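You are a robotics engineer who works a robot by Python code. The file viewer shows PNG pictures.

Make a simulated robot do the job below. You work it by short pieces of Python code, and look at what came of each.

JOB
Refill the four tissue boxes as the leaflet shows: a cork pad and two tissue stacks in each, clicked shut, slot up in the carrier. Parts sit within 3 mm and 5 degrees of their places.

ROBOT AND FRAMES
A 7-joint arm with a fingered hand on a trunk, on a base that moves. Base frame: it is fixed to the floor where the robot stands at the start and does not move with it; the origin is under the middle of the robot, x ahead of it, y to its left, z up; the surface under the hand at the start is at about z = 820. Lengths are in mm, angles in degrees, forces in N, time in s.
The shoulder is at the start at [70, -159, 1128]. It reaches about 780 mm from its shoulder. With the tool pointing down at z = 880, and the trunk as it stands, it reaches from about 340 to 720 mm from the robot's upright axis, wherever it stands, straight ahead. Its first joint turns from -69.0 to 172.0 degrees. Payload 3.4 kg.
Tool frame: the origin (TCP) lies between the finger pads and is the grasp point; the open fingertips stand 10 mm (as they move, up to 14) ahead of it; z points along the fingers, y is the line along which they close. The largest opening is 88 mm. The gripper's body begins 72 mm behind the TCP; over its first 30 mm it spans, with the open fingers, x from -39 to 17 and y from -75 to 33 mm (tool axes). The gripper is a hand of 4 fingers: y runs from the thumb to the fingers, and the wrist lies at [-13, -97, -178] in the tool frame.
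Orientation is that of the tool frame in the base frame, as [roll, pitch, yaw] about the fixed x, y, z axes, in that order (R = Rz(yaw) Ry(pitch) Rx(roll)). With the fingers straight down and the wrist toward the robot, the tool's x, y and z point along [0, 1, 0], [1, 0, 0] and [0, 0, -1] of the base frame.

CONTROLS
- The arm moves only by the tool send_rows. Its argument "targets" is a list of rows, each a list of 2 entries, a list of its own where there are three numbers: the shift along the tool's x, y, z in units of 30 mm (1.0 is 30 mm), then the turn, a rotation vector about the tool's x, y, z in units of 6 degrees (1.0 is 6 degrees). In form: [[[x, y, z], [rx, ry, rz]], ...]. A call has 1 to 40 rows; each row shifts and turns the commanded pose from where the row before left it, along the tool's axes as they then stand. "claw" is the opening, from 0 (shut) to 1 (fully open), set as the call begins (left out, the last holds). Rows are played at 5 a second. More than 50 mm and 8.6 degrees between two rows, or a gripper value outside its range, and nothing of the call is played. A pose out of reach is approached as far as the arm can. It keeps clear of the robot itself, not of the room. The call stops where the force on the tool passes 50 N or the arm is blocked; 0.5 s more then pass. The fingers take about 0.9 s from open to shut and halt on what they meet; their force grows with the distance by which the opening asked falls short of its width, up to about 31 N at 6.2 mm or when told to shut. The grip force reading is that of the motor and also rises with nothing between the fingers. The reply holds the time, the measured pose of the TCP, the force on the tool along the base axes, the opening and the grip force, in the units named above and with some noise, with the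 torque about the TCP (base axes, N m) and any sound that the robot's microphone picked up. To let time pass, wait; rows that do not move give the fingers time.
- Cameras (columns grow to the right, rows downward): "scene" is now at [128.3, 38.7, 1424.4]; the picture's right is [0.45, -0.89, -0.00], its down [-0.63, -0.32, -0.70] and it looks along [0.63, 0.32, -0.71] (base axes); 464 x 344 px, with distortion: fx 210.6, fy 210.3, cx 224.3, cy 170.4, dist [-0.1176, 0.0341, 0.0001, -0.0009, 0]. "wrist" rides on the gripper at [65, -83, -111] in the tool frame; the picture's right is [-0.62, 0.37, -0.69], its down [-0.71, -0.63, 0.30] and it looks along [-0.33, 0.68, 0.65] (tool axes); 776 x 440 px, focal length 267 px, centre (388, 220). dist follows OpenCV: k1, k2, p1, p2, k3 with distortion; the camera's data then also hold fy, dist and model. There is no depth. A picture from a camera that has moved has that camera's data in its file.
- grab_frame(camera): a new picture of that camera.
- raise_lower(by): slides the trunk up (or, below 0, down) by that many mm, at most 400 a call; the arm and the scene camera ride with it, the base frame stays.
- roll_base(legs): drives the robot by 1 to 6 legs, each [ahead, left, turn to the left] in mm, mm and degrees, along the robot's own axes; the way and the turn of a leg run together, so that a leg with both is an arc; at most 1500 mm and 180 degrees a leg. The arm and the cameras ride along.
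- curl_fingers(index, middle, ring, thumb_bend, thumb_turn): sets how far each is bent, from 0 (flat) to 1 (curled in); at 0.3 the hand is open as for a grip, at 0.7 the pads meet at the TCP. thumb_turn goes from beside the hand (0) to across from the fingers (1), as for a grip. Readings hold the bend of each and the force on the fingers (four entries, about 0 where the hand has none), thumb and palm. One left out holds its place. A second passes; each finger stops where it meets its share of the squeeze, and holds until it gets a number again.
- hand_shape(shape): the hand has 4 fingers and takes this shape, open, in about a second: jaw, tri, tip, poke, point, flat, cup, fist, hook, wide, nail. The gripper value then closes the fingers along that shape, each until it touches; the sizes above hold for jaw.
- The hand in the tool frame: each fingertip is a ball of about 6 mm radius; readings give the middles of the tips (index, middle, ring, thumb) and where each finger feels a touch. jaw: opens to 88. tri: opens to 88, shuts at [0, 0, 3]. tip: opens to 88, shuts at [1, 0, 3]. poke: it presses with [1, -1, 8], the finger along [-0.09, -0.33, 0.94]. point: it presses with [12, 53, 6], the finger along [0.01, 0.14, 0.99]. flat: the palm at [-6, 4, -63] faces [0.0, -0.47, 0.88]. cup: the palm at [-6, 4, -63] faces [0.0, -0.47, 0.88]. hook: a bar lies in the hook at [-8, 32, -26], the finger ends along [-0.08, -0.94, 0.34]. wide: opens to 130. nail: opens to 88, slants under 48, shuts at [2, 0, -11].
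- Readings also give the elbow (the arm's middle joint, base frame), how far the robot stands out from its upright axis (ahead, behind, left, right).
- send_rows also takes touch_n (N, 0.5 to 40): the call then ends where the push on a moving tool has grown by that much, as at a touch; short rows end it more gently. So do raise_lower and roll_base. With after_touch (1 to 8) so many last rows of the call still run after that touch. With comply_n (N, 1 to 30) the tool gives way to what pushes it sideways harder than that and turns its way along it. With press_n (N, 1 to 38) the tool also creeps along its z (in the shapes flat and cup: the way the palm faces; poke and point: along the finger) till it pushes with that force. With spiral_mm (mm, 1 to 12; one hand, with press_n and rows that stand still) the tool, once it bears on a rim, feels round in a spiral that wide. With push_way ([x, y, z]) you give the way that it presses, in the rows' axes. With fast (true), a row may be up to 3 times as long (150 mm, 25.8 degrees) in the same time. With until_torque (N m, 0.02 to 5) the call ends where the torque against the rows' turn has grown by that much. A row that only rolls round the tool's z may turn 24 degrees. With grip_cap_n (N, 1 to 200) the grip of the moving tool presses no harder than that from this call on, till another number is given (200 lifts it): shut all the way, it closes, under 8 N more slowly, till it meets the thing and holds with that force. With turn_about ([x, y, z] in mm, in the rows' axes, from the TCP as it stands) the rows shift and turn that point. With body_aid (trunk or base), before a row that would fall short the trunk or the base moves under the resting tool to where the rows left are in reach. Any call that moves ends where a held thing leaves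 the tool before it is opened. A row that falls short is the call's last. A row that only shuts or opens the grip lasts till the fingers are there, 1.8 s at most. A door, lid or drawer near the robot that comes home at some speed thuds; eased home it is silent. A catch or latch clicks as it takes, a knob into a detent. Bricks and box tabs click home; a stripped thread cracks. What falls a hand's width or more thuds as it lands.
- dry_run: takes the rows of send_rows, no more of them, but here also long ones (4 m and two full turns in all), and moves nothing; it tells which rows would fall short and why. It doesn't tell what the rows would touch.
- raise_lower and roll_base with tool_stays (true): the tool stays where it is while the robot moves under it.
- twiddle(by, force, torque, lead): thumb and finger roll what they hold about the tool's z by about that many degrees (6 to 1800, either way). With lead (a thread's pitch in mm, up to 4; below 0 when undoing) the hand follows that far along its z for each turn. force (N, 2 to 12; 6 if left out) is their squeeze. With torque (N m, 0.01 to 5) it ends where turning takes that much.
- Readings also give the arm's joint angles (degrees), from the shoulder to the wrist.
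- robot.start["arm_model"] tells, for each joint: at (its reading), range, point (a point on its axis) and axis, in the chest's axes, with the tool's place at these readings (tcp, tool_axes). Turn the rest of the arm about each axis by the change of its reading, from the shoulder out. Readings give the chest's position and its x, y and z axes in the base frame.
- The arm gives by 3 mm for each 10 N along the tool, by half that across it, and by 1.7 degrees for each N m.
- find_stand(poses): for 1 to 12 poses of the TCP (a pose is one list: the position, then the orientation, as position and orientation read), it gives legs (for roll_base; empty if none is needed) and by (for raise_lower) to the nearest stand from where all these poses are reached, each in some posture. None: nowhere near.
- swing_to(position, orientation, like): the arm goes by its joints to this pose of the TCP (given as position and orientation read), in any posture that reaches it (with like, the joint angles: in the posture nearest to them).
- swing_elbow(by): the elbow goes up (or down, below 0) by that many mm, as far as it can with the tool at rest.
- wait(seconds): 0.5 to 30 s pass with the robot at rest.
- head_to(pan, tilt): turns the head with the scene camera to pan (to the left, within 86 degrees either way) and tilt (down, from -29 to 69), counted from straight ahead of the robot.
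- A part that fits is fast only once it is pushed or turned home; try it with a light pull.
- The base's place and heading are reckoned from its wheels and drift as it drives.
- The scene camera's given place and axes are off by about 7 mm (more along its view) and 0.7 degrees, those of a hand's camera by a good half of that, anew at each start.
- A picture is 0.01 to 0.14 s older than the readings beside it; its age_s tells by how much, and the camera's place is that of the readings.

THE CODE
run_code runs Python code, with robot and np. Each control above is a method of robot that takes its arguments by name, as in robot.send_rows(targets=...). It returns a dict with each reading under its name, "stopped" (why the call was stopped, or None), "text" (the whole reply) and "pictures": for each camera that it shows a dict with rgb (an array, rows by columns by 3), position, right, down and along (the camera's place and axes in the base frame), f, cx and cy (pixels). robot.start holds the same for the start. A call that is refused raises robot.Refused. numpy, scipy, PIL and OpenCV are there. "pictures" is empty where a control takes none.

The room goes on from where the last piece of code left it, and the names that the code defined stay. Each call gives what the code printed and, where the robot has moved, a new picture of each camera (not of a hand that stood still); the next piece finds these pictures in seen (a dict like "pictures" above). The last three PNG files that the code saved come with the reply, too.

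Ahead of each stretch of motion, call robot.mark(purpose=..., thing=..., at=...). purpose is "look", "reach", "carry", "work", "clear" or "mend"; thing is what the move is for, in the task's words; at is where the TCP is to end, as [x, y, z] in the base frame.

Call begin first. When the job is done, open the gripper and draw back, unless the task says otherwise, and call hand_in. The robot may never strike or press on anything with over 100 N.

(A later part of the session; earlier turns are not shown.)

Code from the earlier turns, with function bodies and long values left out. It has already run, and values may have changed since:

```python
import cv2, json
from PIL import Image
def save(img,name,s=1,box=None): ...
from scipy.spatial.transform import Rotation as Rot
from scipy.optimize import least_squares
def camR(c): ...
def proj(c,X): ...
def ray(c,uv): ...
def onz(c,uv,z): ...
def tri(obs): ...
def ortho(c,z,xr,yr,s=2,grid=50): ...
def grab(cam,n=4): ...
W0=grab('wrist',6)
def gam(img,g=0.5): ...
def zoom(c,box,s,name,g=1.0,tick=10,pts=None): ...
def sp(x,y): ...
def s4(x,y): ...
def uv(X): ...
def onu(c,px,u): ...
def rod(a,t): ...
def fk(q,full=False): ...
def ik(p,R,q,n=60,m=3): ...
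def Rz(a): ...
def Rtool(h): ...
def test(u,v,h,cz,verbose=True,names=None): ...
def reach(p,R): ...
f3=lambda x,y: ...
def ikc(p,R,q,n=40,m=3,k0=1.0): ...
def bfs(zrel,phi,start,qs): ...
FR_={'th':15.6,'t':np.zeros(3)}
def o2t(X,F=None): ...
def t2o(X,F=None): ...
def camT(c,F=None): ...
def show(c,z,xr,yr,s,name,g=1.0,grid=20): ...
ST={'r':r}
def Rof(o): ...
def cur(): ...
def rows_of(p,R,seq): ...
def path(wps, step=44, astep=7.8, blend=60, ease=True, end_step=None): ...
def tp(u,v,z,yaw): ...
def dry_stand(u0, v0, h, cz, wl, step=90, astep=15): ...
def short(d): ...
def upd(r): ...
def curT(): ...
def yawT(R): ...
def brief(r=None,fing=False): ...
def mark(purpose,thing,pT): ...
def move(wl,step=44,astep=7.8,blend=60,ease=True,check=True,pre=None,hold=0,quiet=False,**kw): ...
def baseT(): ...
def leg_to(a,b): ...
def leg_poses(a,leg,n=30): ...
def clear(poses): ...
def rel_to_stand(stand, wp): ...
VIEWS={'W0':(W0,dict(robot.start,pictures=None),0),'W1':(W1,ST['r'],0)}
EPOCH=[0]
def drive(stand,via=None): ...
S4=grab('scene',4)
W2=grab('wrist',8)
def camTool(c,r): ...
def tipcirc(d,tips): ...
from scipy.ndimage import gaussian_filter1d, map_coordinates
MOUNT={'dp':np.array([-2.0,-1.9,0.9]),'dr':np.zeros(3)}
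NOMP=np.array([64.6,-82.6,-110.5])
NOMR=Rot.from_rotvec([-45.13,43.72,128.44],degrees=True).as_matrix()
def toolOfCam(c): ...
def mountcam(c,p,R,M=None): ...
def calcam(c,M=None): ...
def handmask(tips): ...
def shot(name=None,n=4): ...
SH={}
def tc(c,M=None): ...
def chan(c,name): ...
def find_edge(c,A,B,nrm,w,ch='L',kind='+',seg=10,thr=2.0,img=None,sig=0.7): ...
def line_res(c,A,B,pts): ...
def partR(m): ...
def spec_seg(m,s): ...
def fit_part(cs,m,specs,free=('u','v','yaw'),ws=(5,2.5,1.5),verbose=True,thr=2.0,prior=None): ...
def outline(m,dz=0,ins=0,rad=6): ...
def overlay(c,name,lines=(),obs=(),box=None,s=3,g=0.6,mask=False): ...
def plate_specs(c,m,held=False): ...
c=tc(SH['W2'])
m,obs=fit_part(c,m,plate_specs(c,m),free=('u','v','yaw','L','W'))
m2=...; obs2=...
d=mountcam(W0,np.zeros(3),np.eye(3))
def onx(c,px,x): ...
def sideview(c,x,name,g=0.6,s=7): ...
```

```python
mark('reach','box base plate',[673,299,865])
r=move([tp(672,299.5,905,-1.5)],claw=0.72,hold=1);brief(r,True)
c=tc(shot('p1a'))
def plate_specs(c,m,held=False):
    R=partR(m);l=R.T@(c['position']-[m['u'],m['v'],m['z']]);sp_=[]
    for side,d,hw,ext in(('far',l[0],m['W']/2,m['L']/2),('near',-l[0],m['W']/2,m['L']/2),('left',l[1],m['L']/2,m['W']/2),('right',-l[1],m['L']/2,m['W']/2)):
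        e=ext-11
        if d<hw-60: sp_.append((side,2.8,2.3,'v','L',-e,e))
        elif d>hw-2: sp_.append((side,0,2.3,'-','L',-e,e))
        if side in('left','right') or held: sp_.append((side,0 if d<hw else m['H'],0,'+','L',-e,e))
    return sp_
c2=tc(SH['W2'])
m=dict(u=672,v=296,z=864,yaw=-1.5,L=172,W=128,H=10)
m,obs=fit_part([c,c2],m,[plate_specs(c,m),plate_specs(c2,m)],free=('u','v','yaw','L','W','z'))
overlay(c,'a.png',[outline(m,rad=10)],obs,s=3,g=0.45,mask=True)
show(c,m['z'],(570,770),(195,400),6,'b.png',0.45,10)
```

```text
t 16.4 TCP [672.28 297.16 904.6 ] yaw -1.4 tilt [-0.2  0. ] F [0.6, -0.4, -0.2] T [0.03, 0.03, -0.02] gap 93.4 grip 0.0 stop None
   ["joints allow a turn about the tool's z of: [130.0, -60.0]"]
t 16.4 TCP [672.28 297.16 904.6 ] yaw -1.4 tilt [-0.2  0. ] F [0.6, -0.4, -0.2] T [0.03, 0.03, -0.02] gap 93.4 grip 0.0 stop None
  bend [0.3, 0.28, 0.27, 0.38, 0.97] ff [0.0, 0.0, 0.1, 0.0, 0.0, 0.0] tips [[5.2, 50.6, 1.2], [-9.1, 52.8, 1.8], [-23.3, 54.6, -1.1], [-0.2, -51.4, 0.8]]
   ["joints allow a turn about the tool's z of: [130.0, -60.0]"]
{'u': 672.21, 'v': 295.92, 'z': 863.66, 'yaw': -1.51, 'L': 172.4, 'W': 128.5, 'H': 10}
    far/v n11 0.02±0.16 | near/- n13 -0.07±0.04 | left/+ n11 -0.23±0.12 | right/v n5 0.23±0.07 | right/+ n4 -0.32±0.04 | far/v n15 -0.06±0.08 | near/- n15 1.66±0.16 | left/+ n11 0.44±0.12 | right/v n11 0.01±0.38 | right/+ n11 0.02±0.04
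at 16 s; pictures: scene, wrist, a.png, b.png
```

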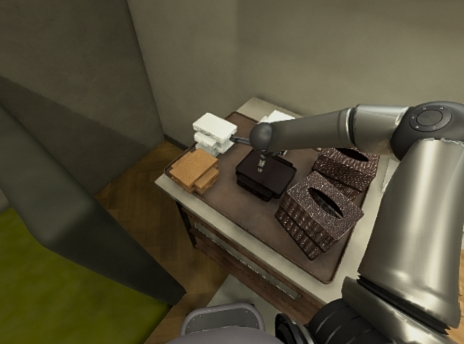

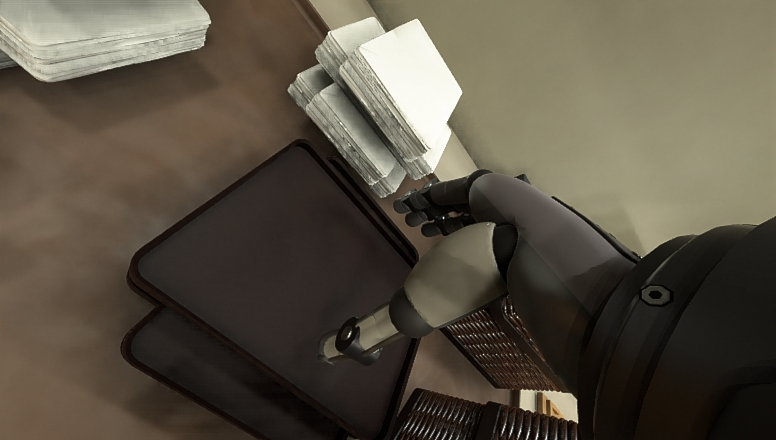

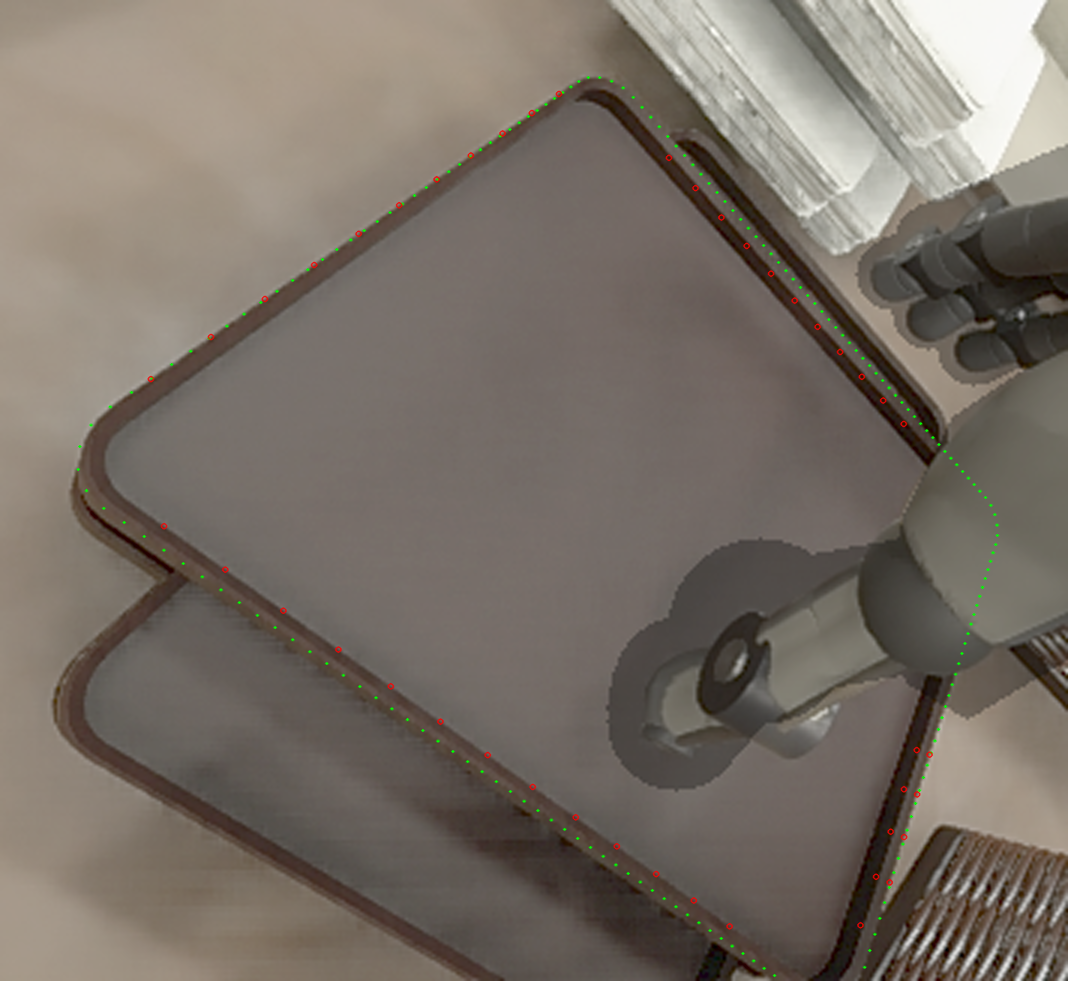

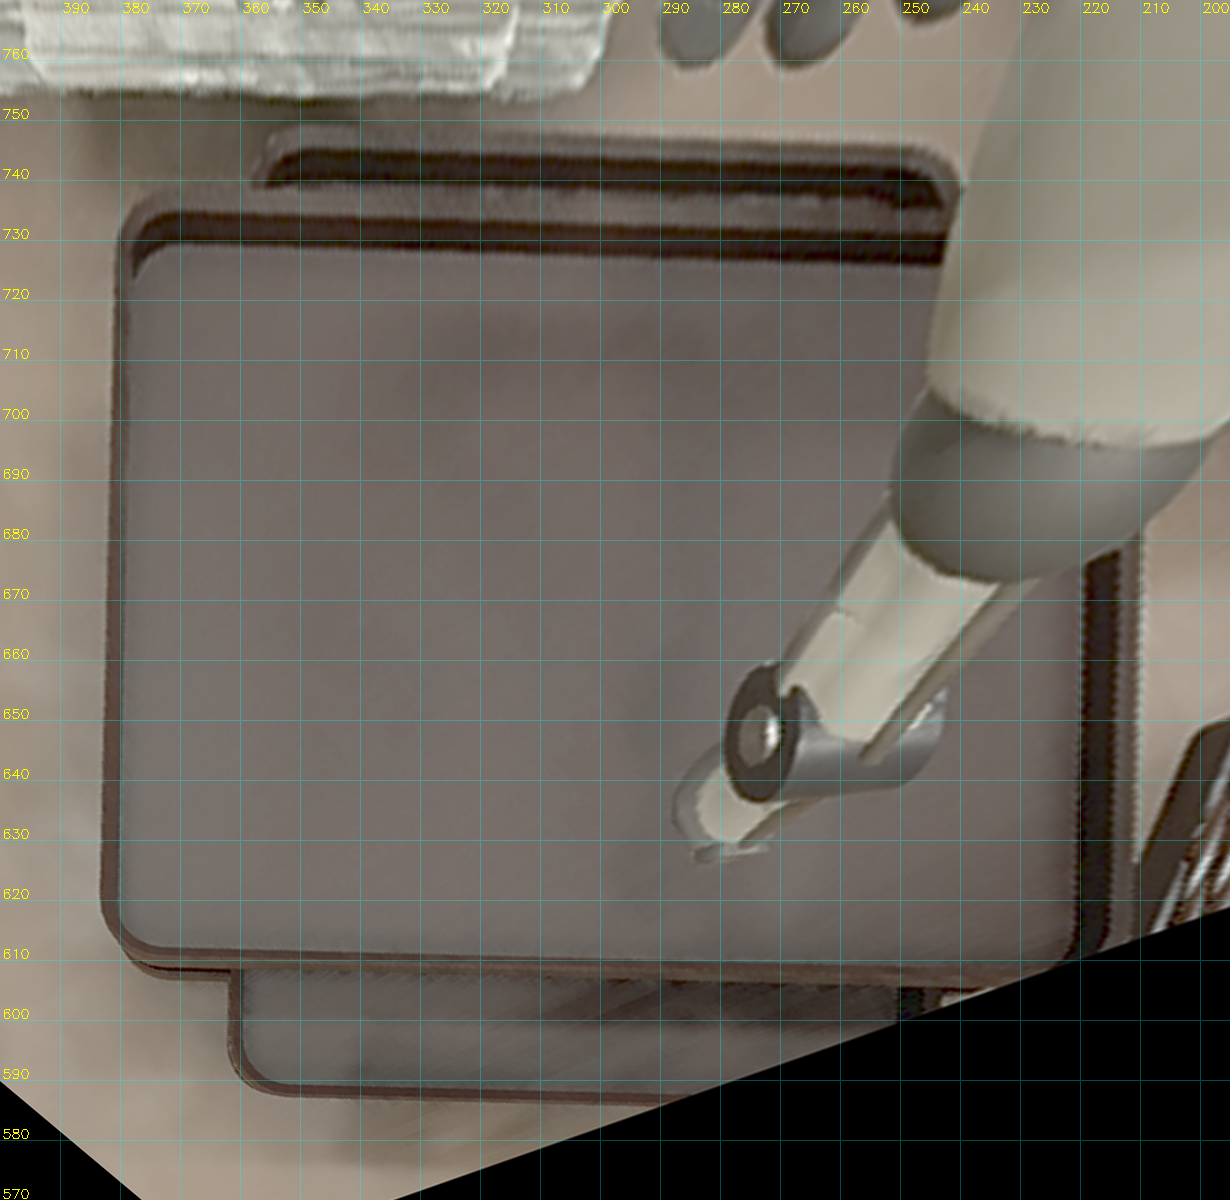

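```python
def toolT(s):
    p,R=toolOfCam(s);return o2t(p,s['F']),Rz(-s['F']['th'])@R
for k in SH:
    p,R=toolT(SH[k]);r=SH[k]['r'];Rr=Rz(-FR_['th'])@Rof(r['orientation'])
    print(k,p,o2t(r['position'])-p,Rot.from_matrix(Rr@R.T).as_rotvec(degrees=True))
CMD={}
def setcmd(s): CMD['p'],CMD['R']=toolT(s)
def go(wl,step=44,astep=7.8,blend=60,ease=True,check=True,pre=0,hold=0,quiet=False,**kw):
    # relative to the tracked pose CMD
    seq=path([(CMD['p'],CMD['R'])]+list(wl),step,astep,blend,ease) if wl else []
    rows=[[[0,0,0],[0,0,0]]]*pre+rows_of(CMD['p'],CMD['R'],seq)+[[[0,0,0],[0,0,0]]]*hold
    if check and wl:
        d=robot.dry_run(targets=rows[:40])
        if 'every row' not in d['text']: raise RuntimeError('dry run: '+d['text'])
    r=upd(robot.send_rows(targets=rows,**kw))
    if r['stopped'] or 'press_n' in kw or 'comply_n' in kw: sync()
    elif wl: CMD['p'],CMD['R']=np.array(wl[-1][0],float),wl[-1][1]
    if not quiet: brief(r,True)
    return r
def sync():
    c=robot.grab_frame(camera='wrist')['pictures']['wrist'];c['F']=dict(FR_);setcmd(c)
def dz(d): return (CMD['p']+[0,0,d],CMD['R'])
setcmd(SH['p1a'])
g=np.array([671.3-1.5,296.3+3,0])
r=go([tp(g[0],g[1],876,-1.5)],claw=0.68,step=20)
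r=go([tp(g[0],g[1],860,-1.5)],step=2,ease=False,touch_n=2.5)
print(CMD['p'])
c=tc(shot('p1b'));save(gam(c['rgb'],0.5),'a.png',2)
```

```text
W0 [ 457.42   14.87 1146.97] [0.17 0.13 0.73] [ 0.08 -0.11 -0.03]
W1 [ 445.61 -352.23 1042.71] [-1.55 -0.27 -1.41] [0.01 0.02 0.04]
W2 [ 659.94  278.03 1041.38] [-0.34  0.14  0.92] [-0.07  0.04  0.01]
p1a [671.85 299.81 904.01] [ 0.43 -2.65  0.59] [-0.19  0.02 -0.14]
t 17.6 TCP [671.94 298.19 876.1 ] yaw -1.8 tilt [ 0.09 -0.2 ] F [-0.5, -0.3, -0.5] T [-0.01, 0.0, -0.02] gap 82.4 grip 0.0 stop None
  bend [0.3, 0.3, 0.3, 0.35, 0.97] ff [0.0, 0.0, 0.0, 0.1, 0.0, 0.0] tips [[5.3, 49.7, 1.8], [-8.9, 49.7, 2.9], [-22.8, 50.5, -0.5], [-0.4, -49.8, 0.3]]
   ["joints allow a turn about the tool's z of: [130.0, -60.0]"]
t 19.5 TCP [669.98 297.49 868.8 ] yaw -1.8 tilt [ 0.19 -0.21] F [0.5, -0.3, 1.7] T [0.03, -0.04, -0.01] gap 82.5 grip 0.0 stop stopped in row 7: the force on the tool changed by as much as was asked; the commanded pose now lies on the row's line, as far along as the tool got
  bend [0.3, 0.3, 0.3, 0.35, 0.97] ff [0.1, 0.9, 0.0, 0.0, 0.1, 0.0] tips [[5.3, 49.7, 1.8], [-8.9, 49.7, 2.9], [-22.8, 50.5, -0.5], [-0.4, -49.8, 0.3]]
   ['touch: [-, [-5.6, 52.8, 9.4], -, -]', "joints allow a turn about the tool's z of: [130.0, -60.0]", "stopped in row 7: the force on the tool changed by as much as was asked; the commanded pose now lies on the row's line, as far along as the tool got"]
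[670.3  300.31 868.88]
at 20 s; pictures: scene, wrist, a.png
```

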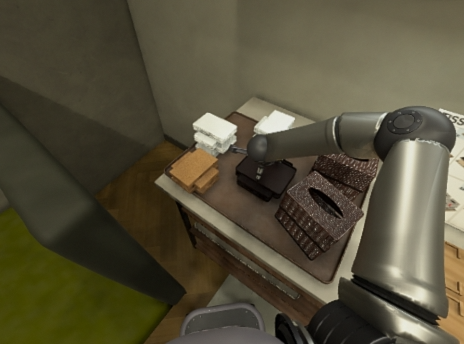

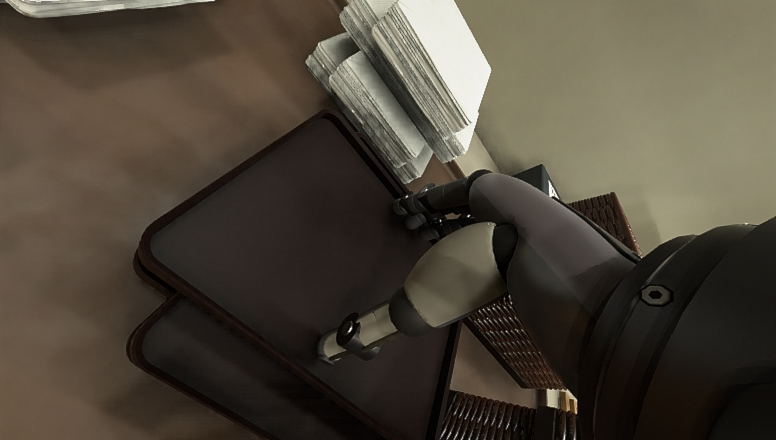

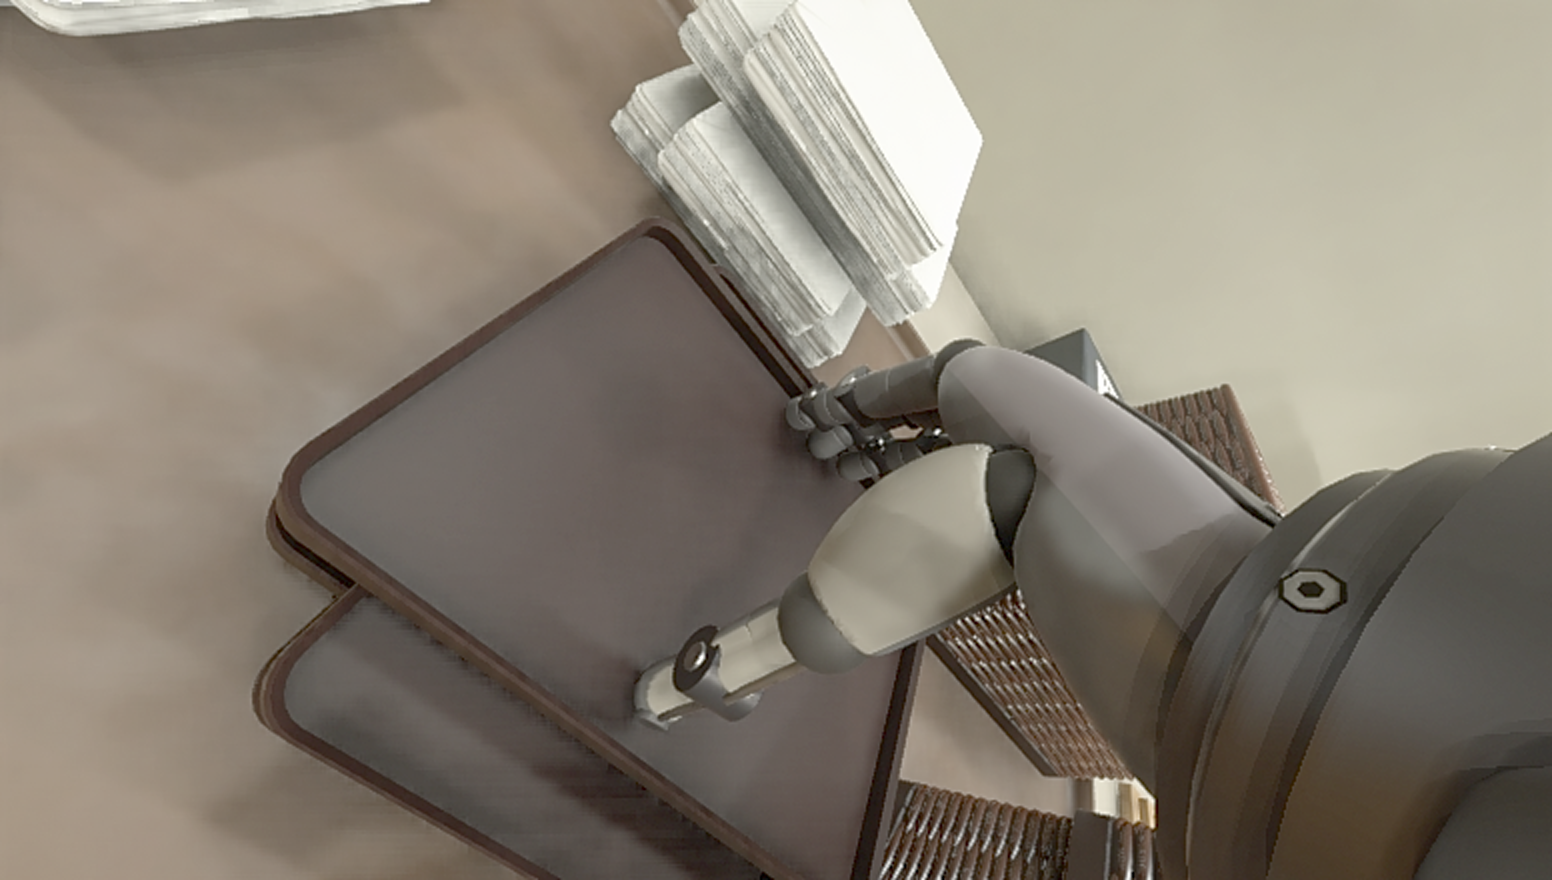

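```python
def Rx(a): return Rot.from_euler('x',a,degrees=True).as_matrix()
def Ry(a): return Rot.from_euler('y',a,degrees=True).as_matrix()
r=go([(CMD['p']+[0.5,0,0],CMD['R']@Rx(-0.7))],claw=0.81,press_n=4,hold=5,check=False)
print(CMD['p'])
c=tc(shot('p1c'));save(gam(c['rgb'],0.5),'a.png',3,(120,90,520,440))
```

```text
t 21.4 TCP [671.63 297.44 865.5 ] yaw -1.9 tilt [ 1.09 -0.34] F [0.7, 0.0, 1.6] T [0.0, -0.09, 0.01] gap 106.6 grip 0.0 stop None
  bend [0.27, 0.27, 0.23, 0.06, 1.0] ff [2.7, 3.1, 0.1, 0.1, 6.3, 0.1] tips [[5.2, 55.1, -0.9], [-9.5, 55.2, -0.6], [-23.0, 59.2, -5.4], [0.8, -55.5, -1.8]]
   ['mean force: [0.13, 0.06, 3.0]', 'touch: [[2.8, 60.1, 1.5], [-9.1, 60.2, 0.6], -, [2.6, -62.4, 2.5]]', "joints allow a turn about the tool's z of: [130.0, -190.0]"]
[672.45 299.75 866.21]
at 21 s; pictures: scene, wrist, a.png
```

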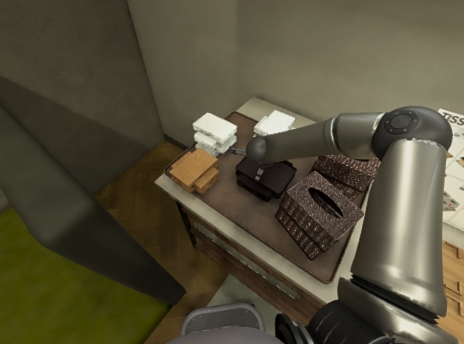

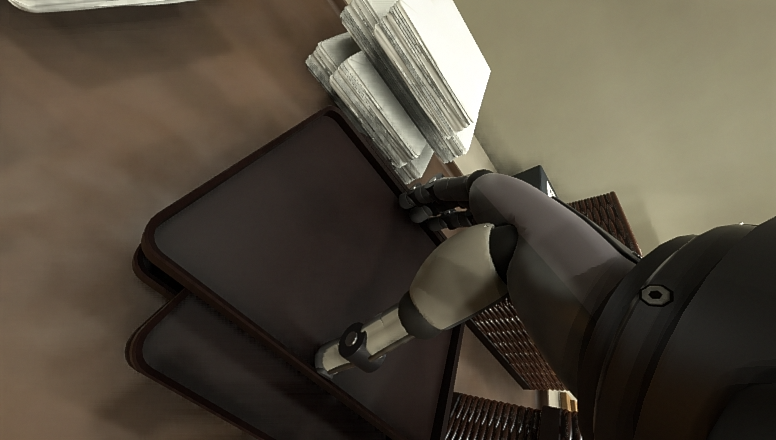

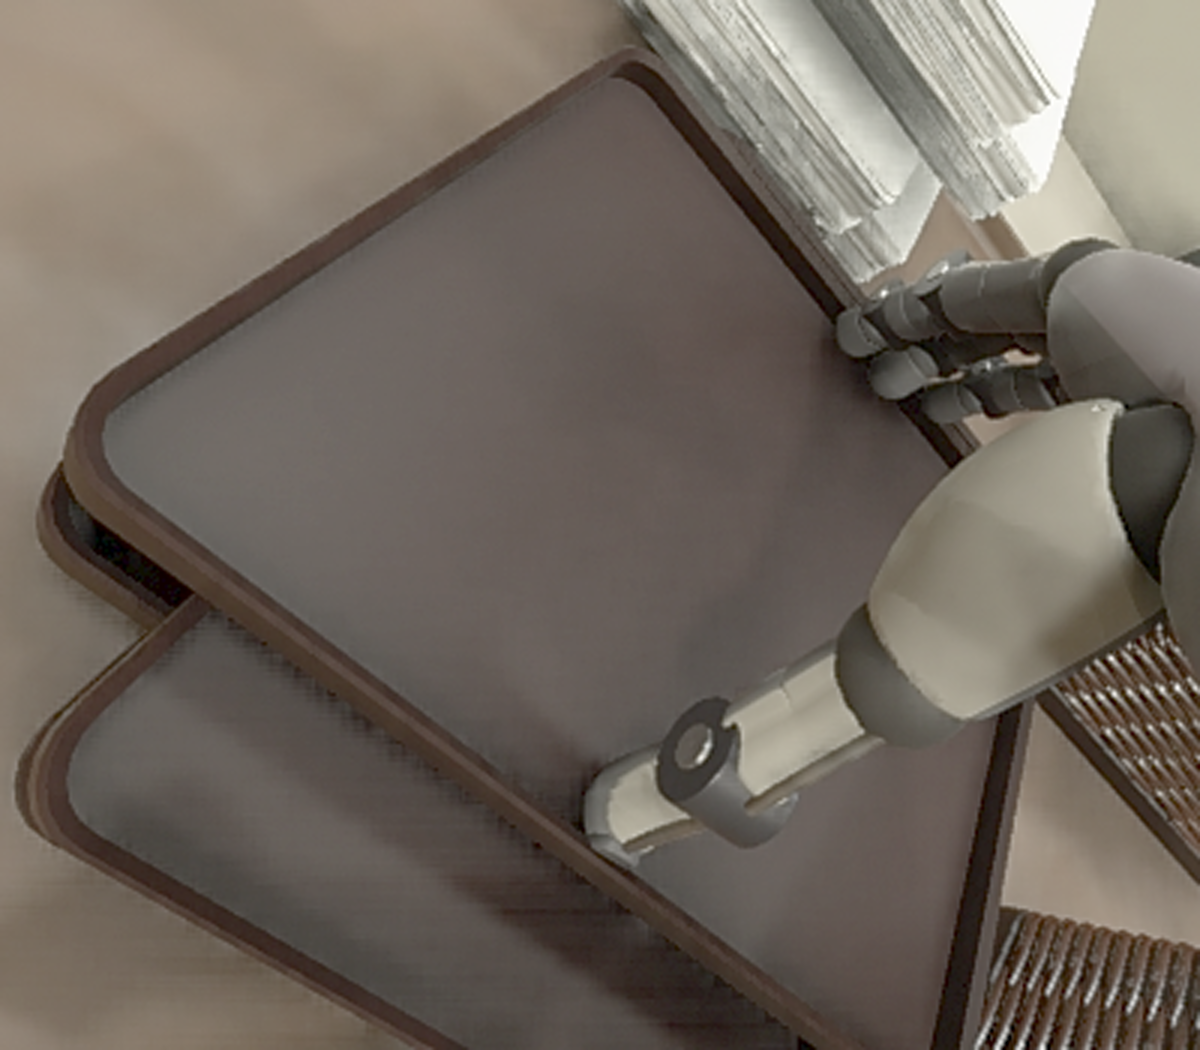

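```python
mark('carry','box base plate',CMD['p']+[0,0,18])
r=go([(CMD['p']+[0,0,18],Rtool(-1.7))],step=6,hold=3)
c=tc(shot('p1d'));save(gam(c['rgb'],0.5),'a.png',2)
```

```text
t 23.2 TCP [672.13 298.13 882.9 ] yaw -1.8 tilt [0.1 0.1] F [-0.3, 0.0, -0.2] T [0.03, 0.0, 0.0] gap 105.3 grip 0.0 stop None
  bend [0.24, 0.24, 0.23, 0.01, 1.0] ff [0.0, 0.1, 0.0, 0.1, 0.0, 0.0] tips [[4.7, 58.8, -3.5], [-9.4, 58.9, -1.2], [-23.0, 59.2, -5.4], [0.0, -59.3, -2.9]]
   ['mean force: [-0.25, -0.15, 0.0]', "joints allow a turn about the tool's z of: [130.0, -60.0]"]
at 23 s; pictures: scene, wrist, a.png
```

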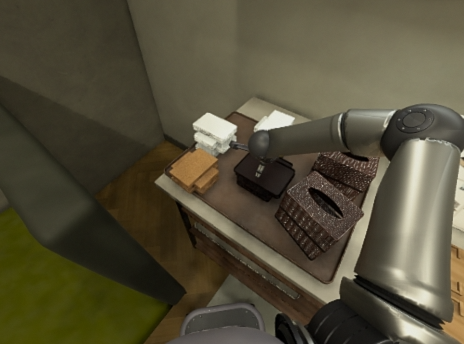

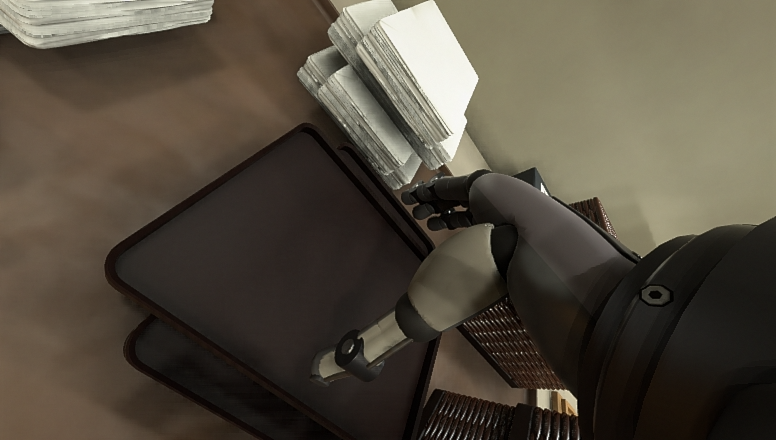

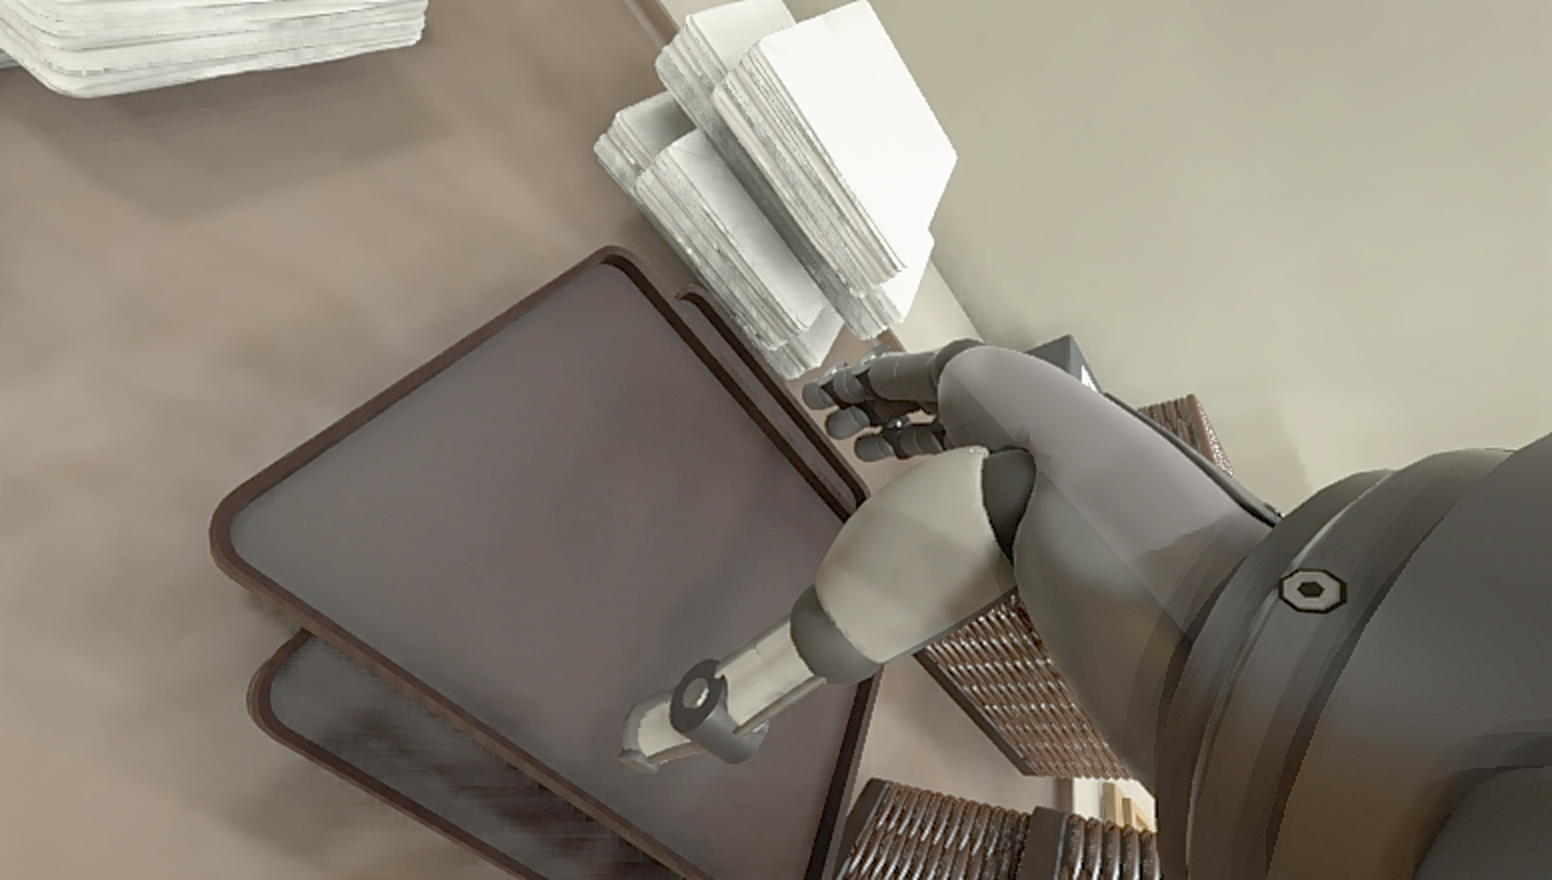

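```python
PL=dict(L=171,W=127.5,H=10)
res={}
for k,g0 in (('p1a',(672,296,-1.5)),('p1b',(672,296,-1.5)),('p1c',(674,297,-1.5)),('p1d',(668,298,2))):
    c=tc(SH[k]);m=dict(PL,u=g0[0],v=g0[1],yaw=g0[2],z=865)
    print(k,c['position'])
    m,obs=fit_part(c,m,plate_specs(c,m),free=('u','v','yaw','z'),ws=(8,4,2,1.5));res[k]=m
show(c,865,(580,770),(195,400),6,'b.png',0.45,10)
overlay(c,'a.png',[outline(m,rad=10)],obs,s=3,g=0.45)
zoom(SH['p1c'],(385,165,465,245),12,'c.png',0.5)
```

```text
p1a [ 589.11  363.88 1014.1 ]
{'L': 171, 'W': 127.5, 'H': 10, 'u': 671.5, 'v': 296.54, 'yaw': -1.48, 'z': 865.0}
    far/v n12 0.00±0.19 | near/- n13 -0.01±0.03 | left/+ n11 -0.05±0.12 | right/v n5 0.19±0.07 | right/+ n4 -0.38±0.06
p1b [587.72 366.04 978.1 ]
{'L': 171, 'W': 127.5, 'H': 10, 'u': 671.17, 'v': 296.85, 'yaw': -1.58, 'z': 865.79}
    far/v n6 0.22±0.12 | near/- n11 -0.03±0.05 | left/+ n11 -0.01±0.14 | right/v n4 -0.03±0.05 | right/+ n3 -0.69±0.03
p1c [587.77 365.4  973.87]
{'L': 171, 'W': 127.5, 'H': 10, 'u': 674.35, 'v': 296.68, 'yaw': -1.89, 'z': 866.17}
    far/v n5 0.14±0.10 | near/- n9 -0.00±0.06 | left/+ n11 -0.01±0.09 | right/v n5 0.01±0.09 | right/+ n4 -0.66±0.86
p1d [590.31 364.91 993.39]
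{'L': 171, 'W': 127.5, 'H': 10, 'u': 665.79, 'v': 299.56, 'yaw': -1.72, 'z': 866.12}
    far/v n11 0.05±0.21 | near/- n11 -0.02±0.04 | left/+ n11 -0.03±0.13 | right/v n4 0.13±0.03 | right/+ n4 -0.49±0.26
at 23 s; pictures: b.png, a.png, c.png
```

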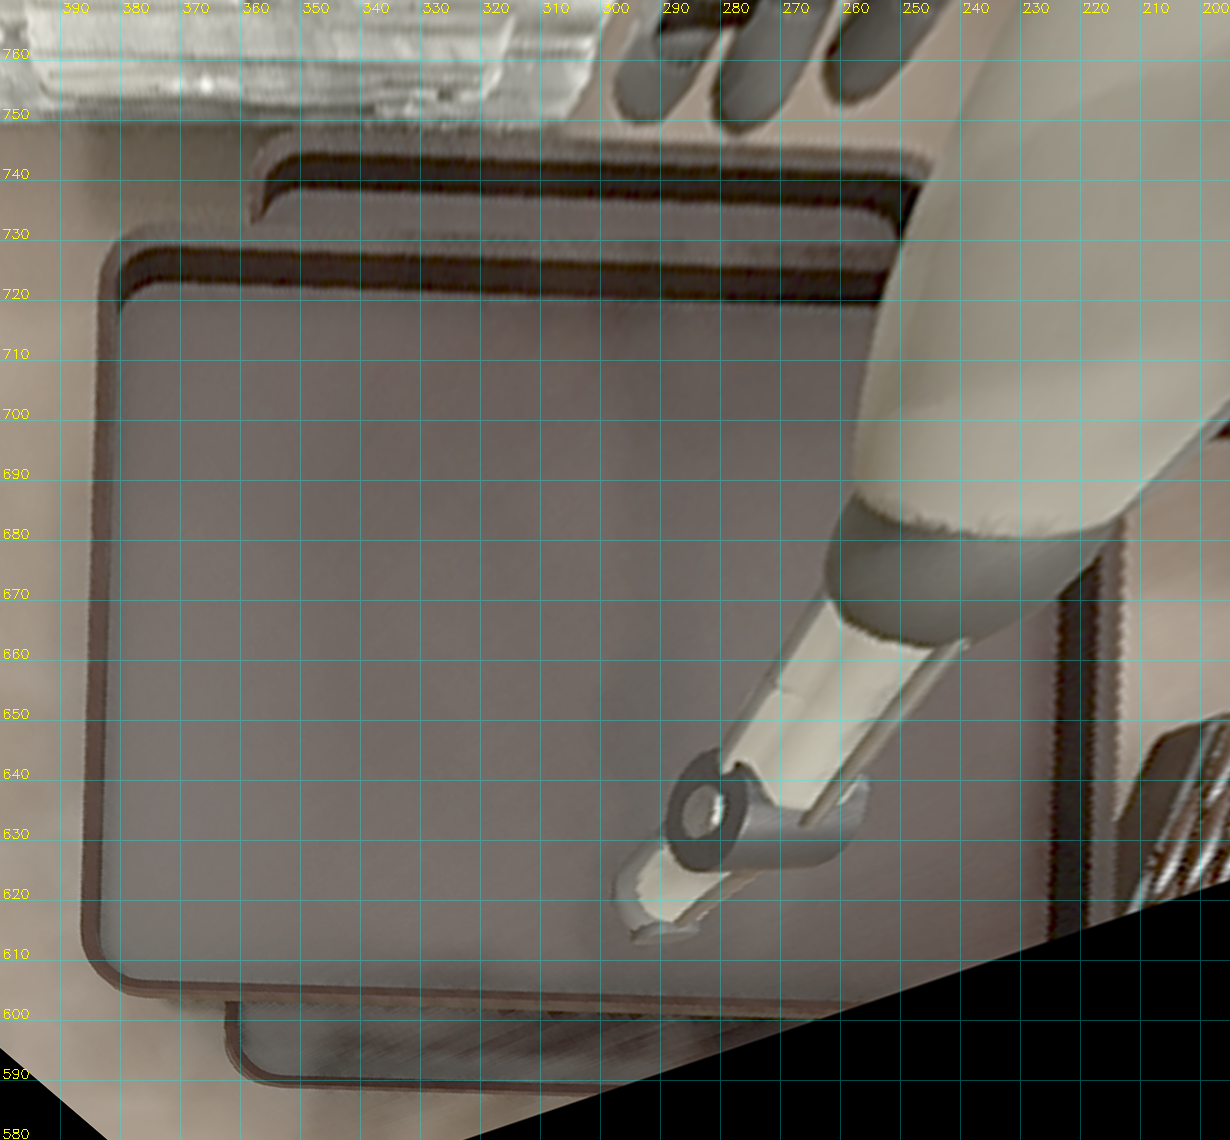

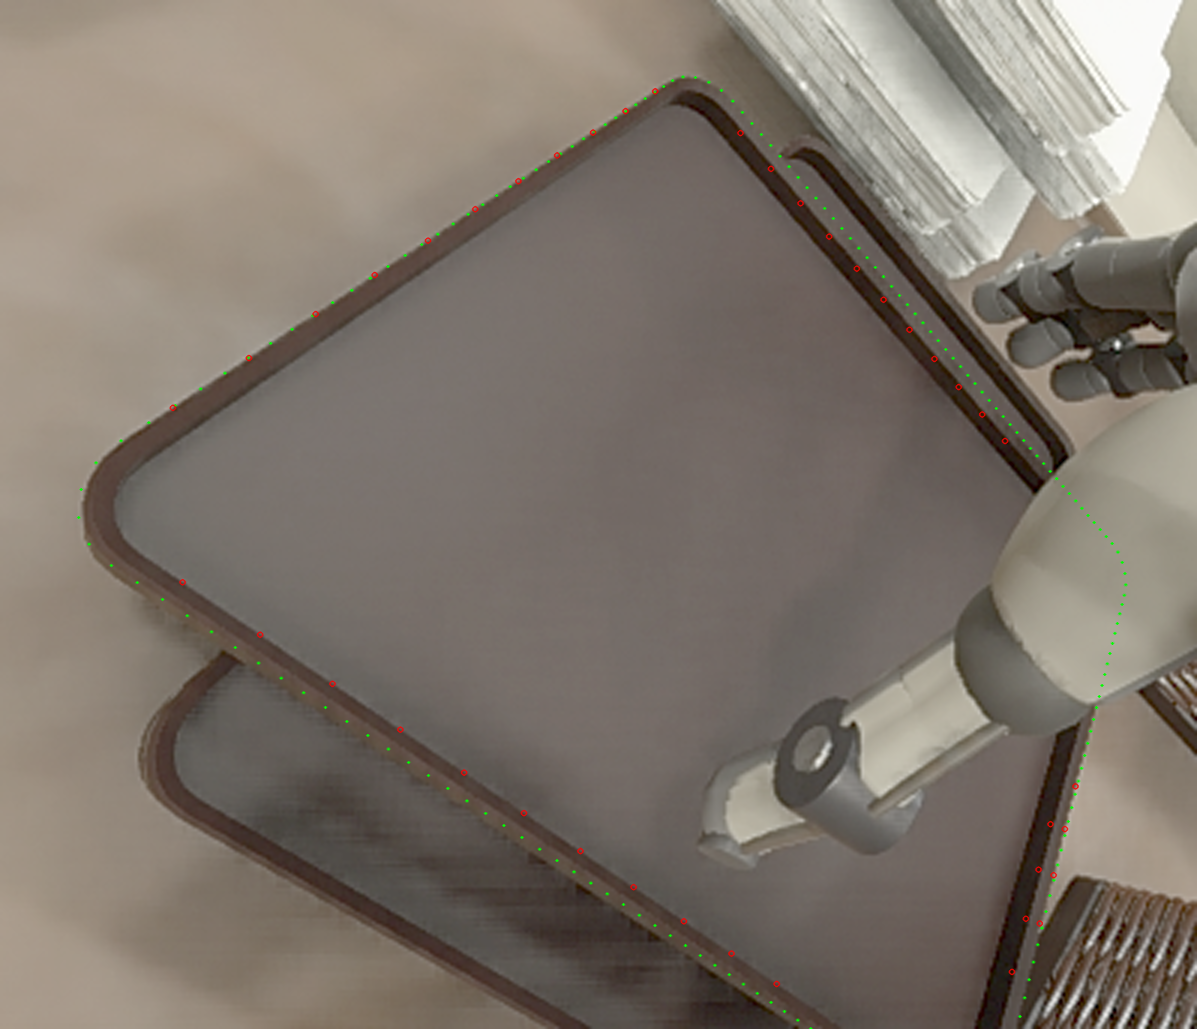

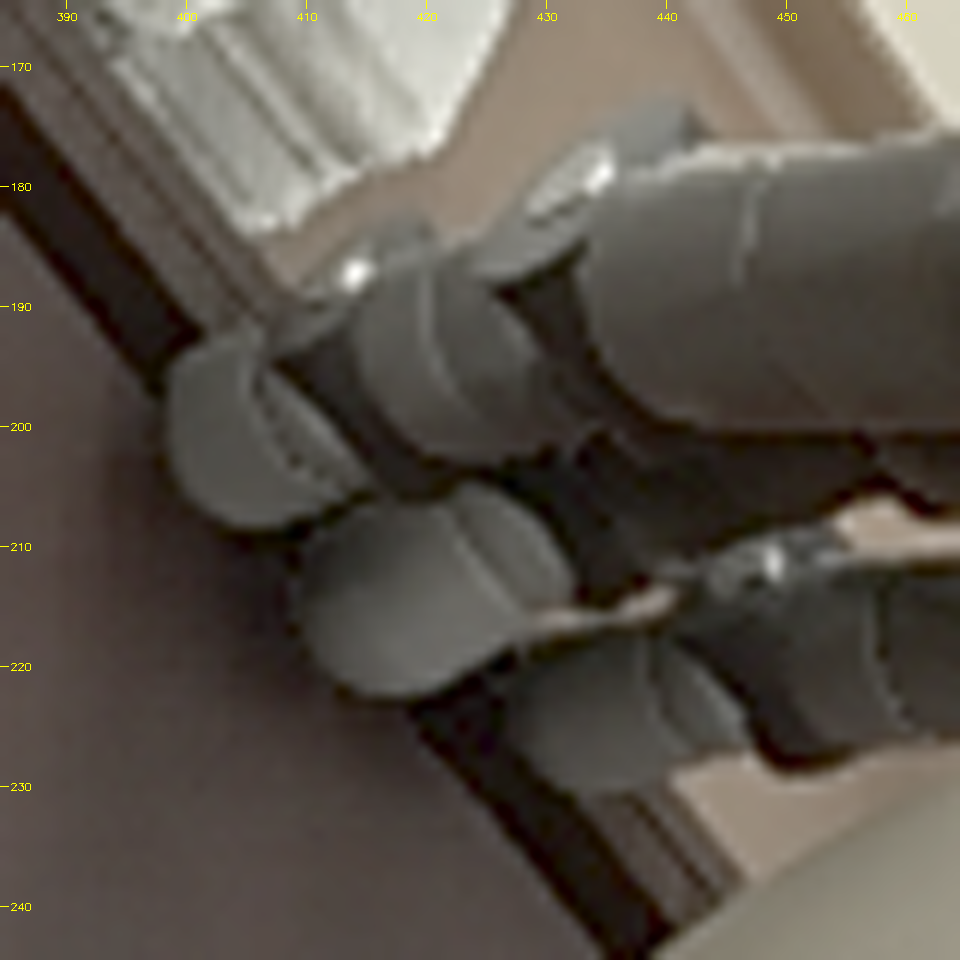

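```python
mark('mend','box base plate',[655,302,864])
r=upd(robot.curl_fingers(index=0.19,middle=0.2,ring=0.19,thumb_bend=0.45));brief(r,True)
c=shot('p1e');sideview(c,4,'a.png',0.45);zoom(c,(385,160,485,245),12,'c.png',0.5)
```

```text
t 24.7 TCP [672.13 298.13 882.8 ] yaw -1.8 tilt [0.1 0.1] F [0.7, 0.1, 0.4] T [0.0, -0.01, 0.02] gap 83.0 grip 0.1 stop None
  bend [0.19, 0.2, 0.19, 0.33, 1.0] ff [0.0, 0.1, 0.0, 0.0, 0.0, 0.0] tips [[6.8, 62.4, -3.6], [-9.3, 64.1, 1.2], [-24.1, 63.3, -4.8], [-2.0, -34.5, 2.3]]
   ['mean force: [-0.12, -0.11, 0.12]']
at 25 s; pictures: scene, wrist, a.png, c.png
```

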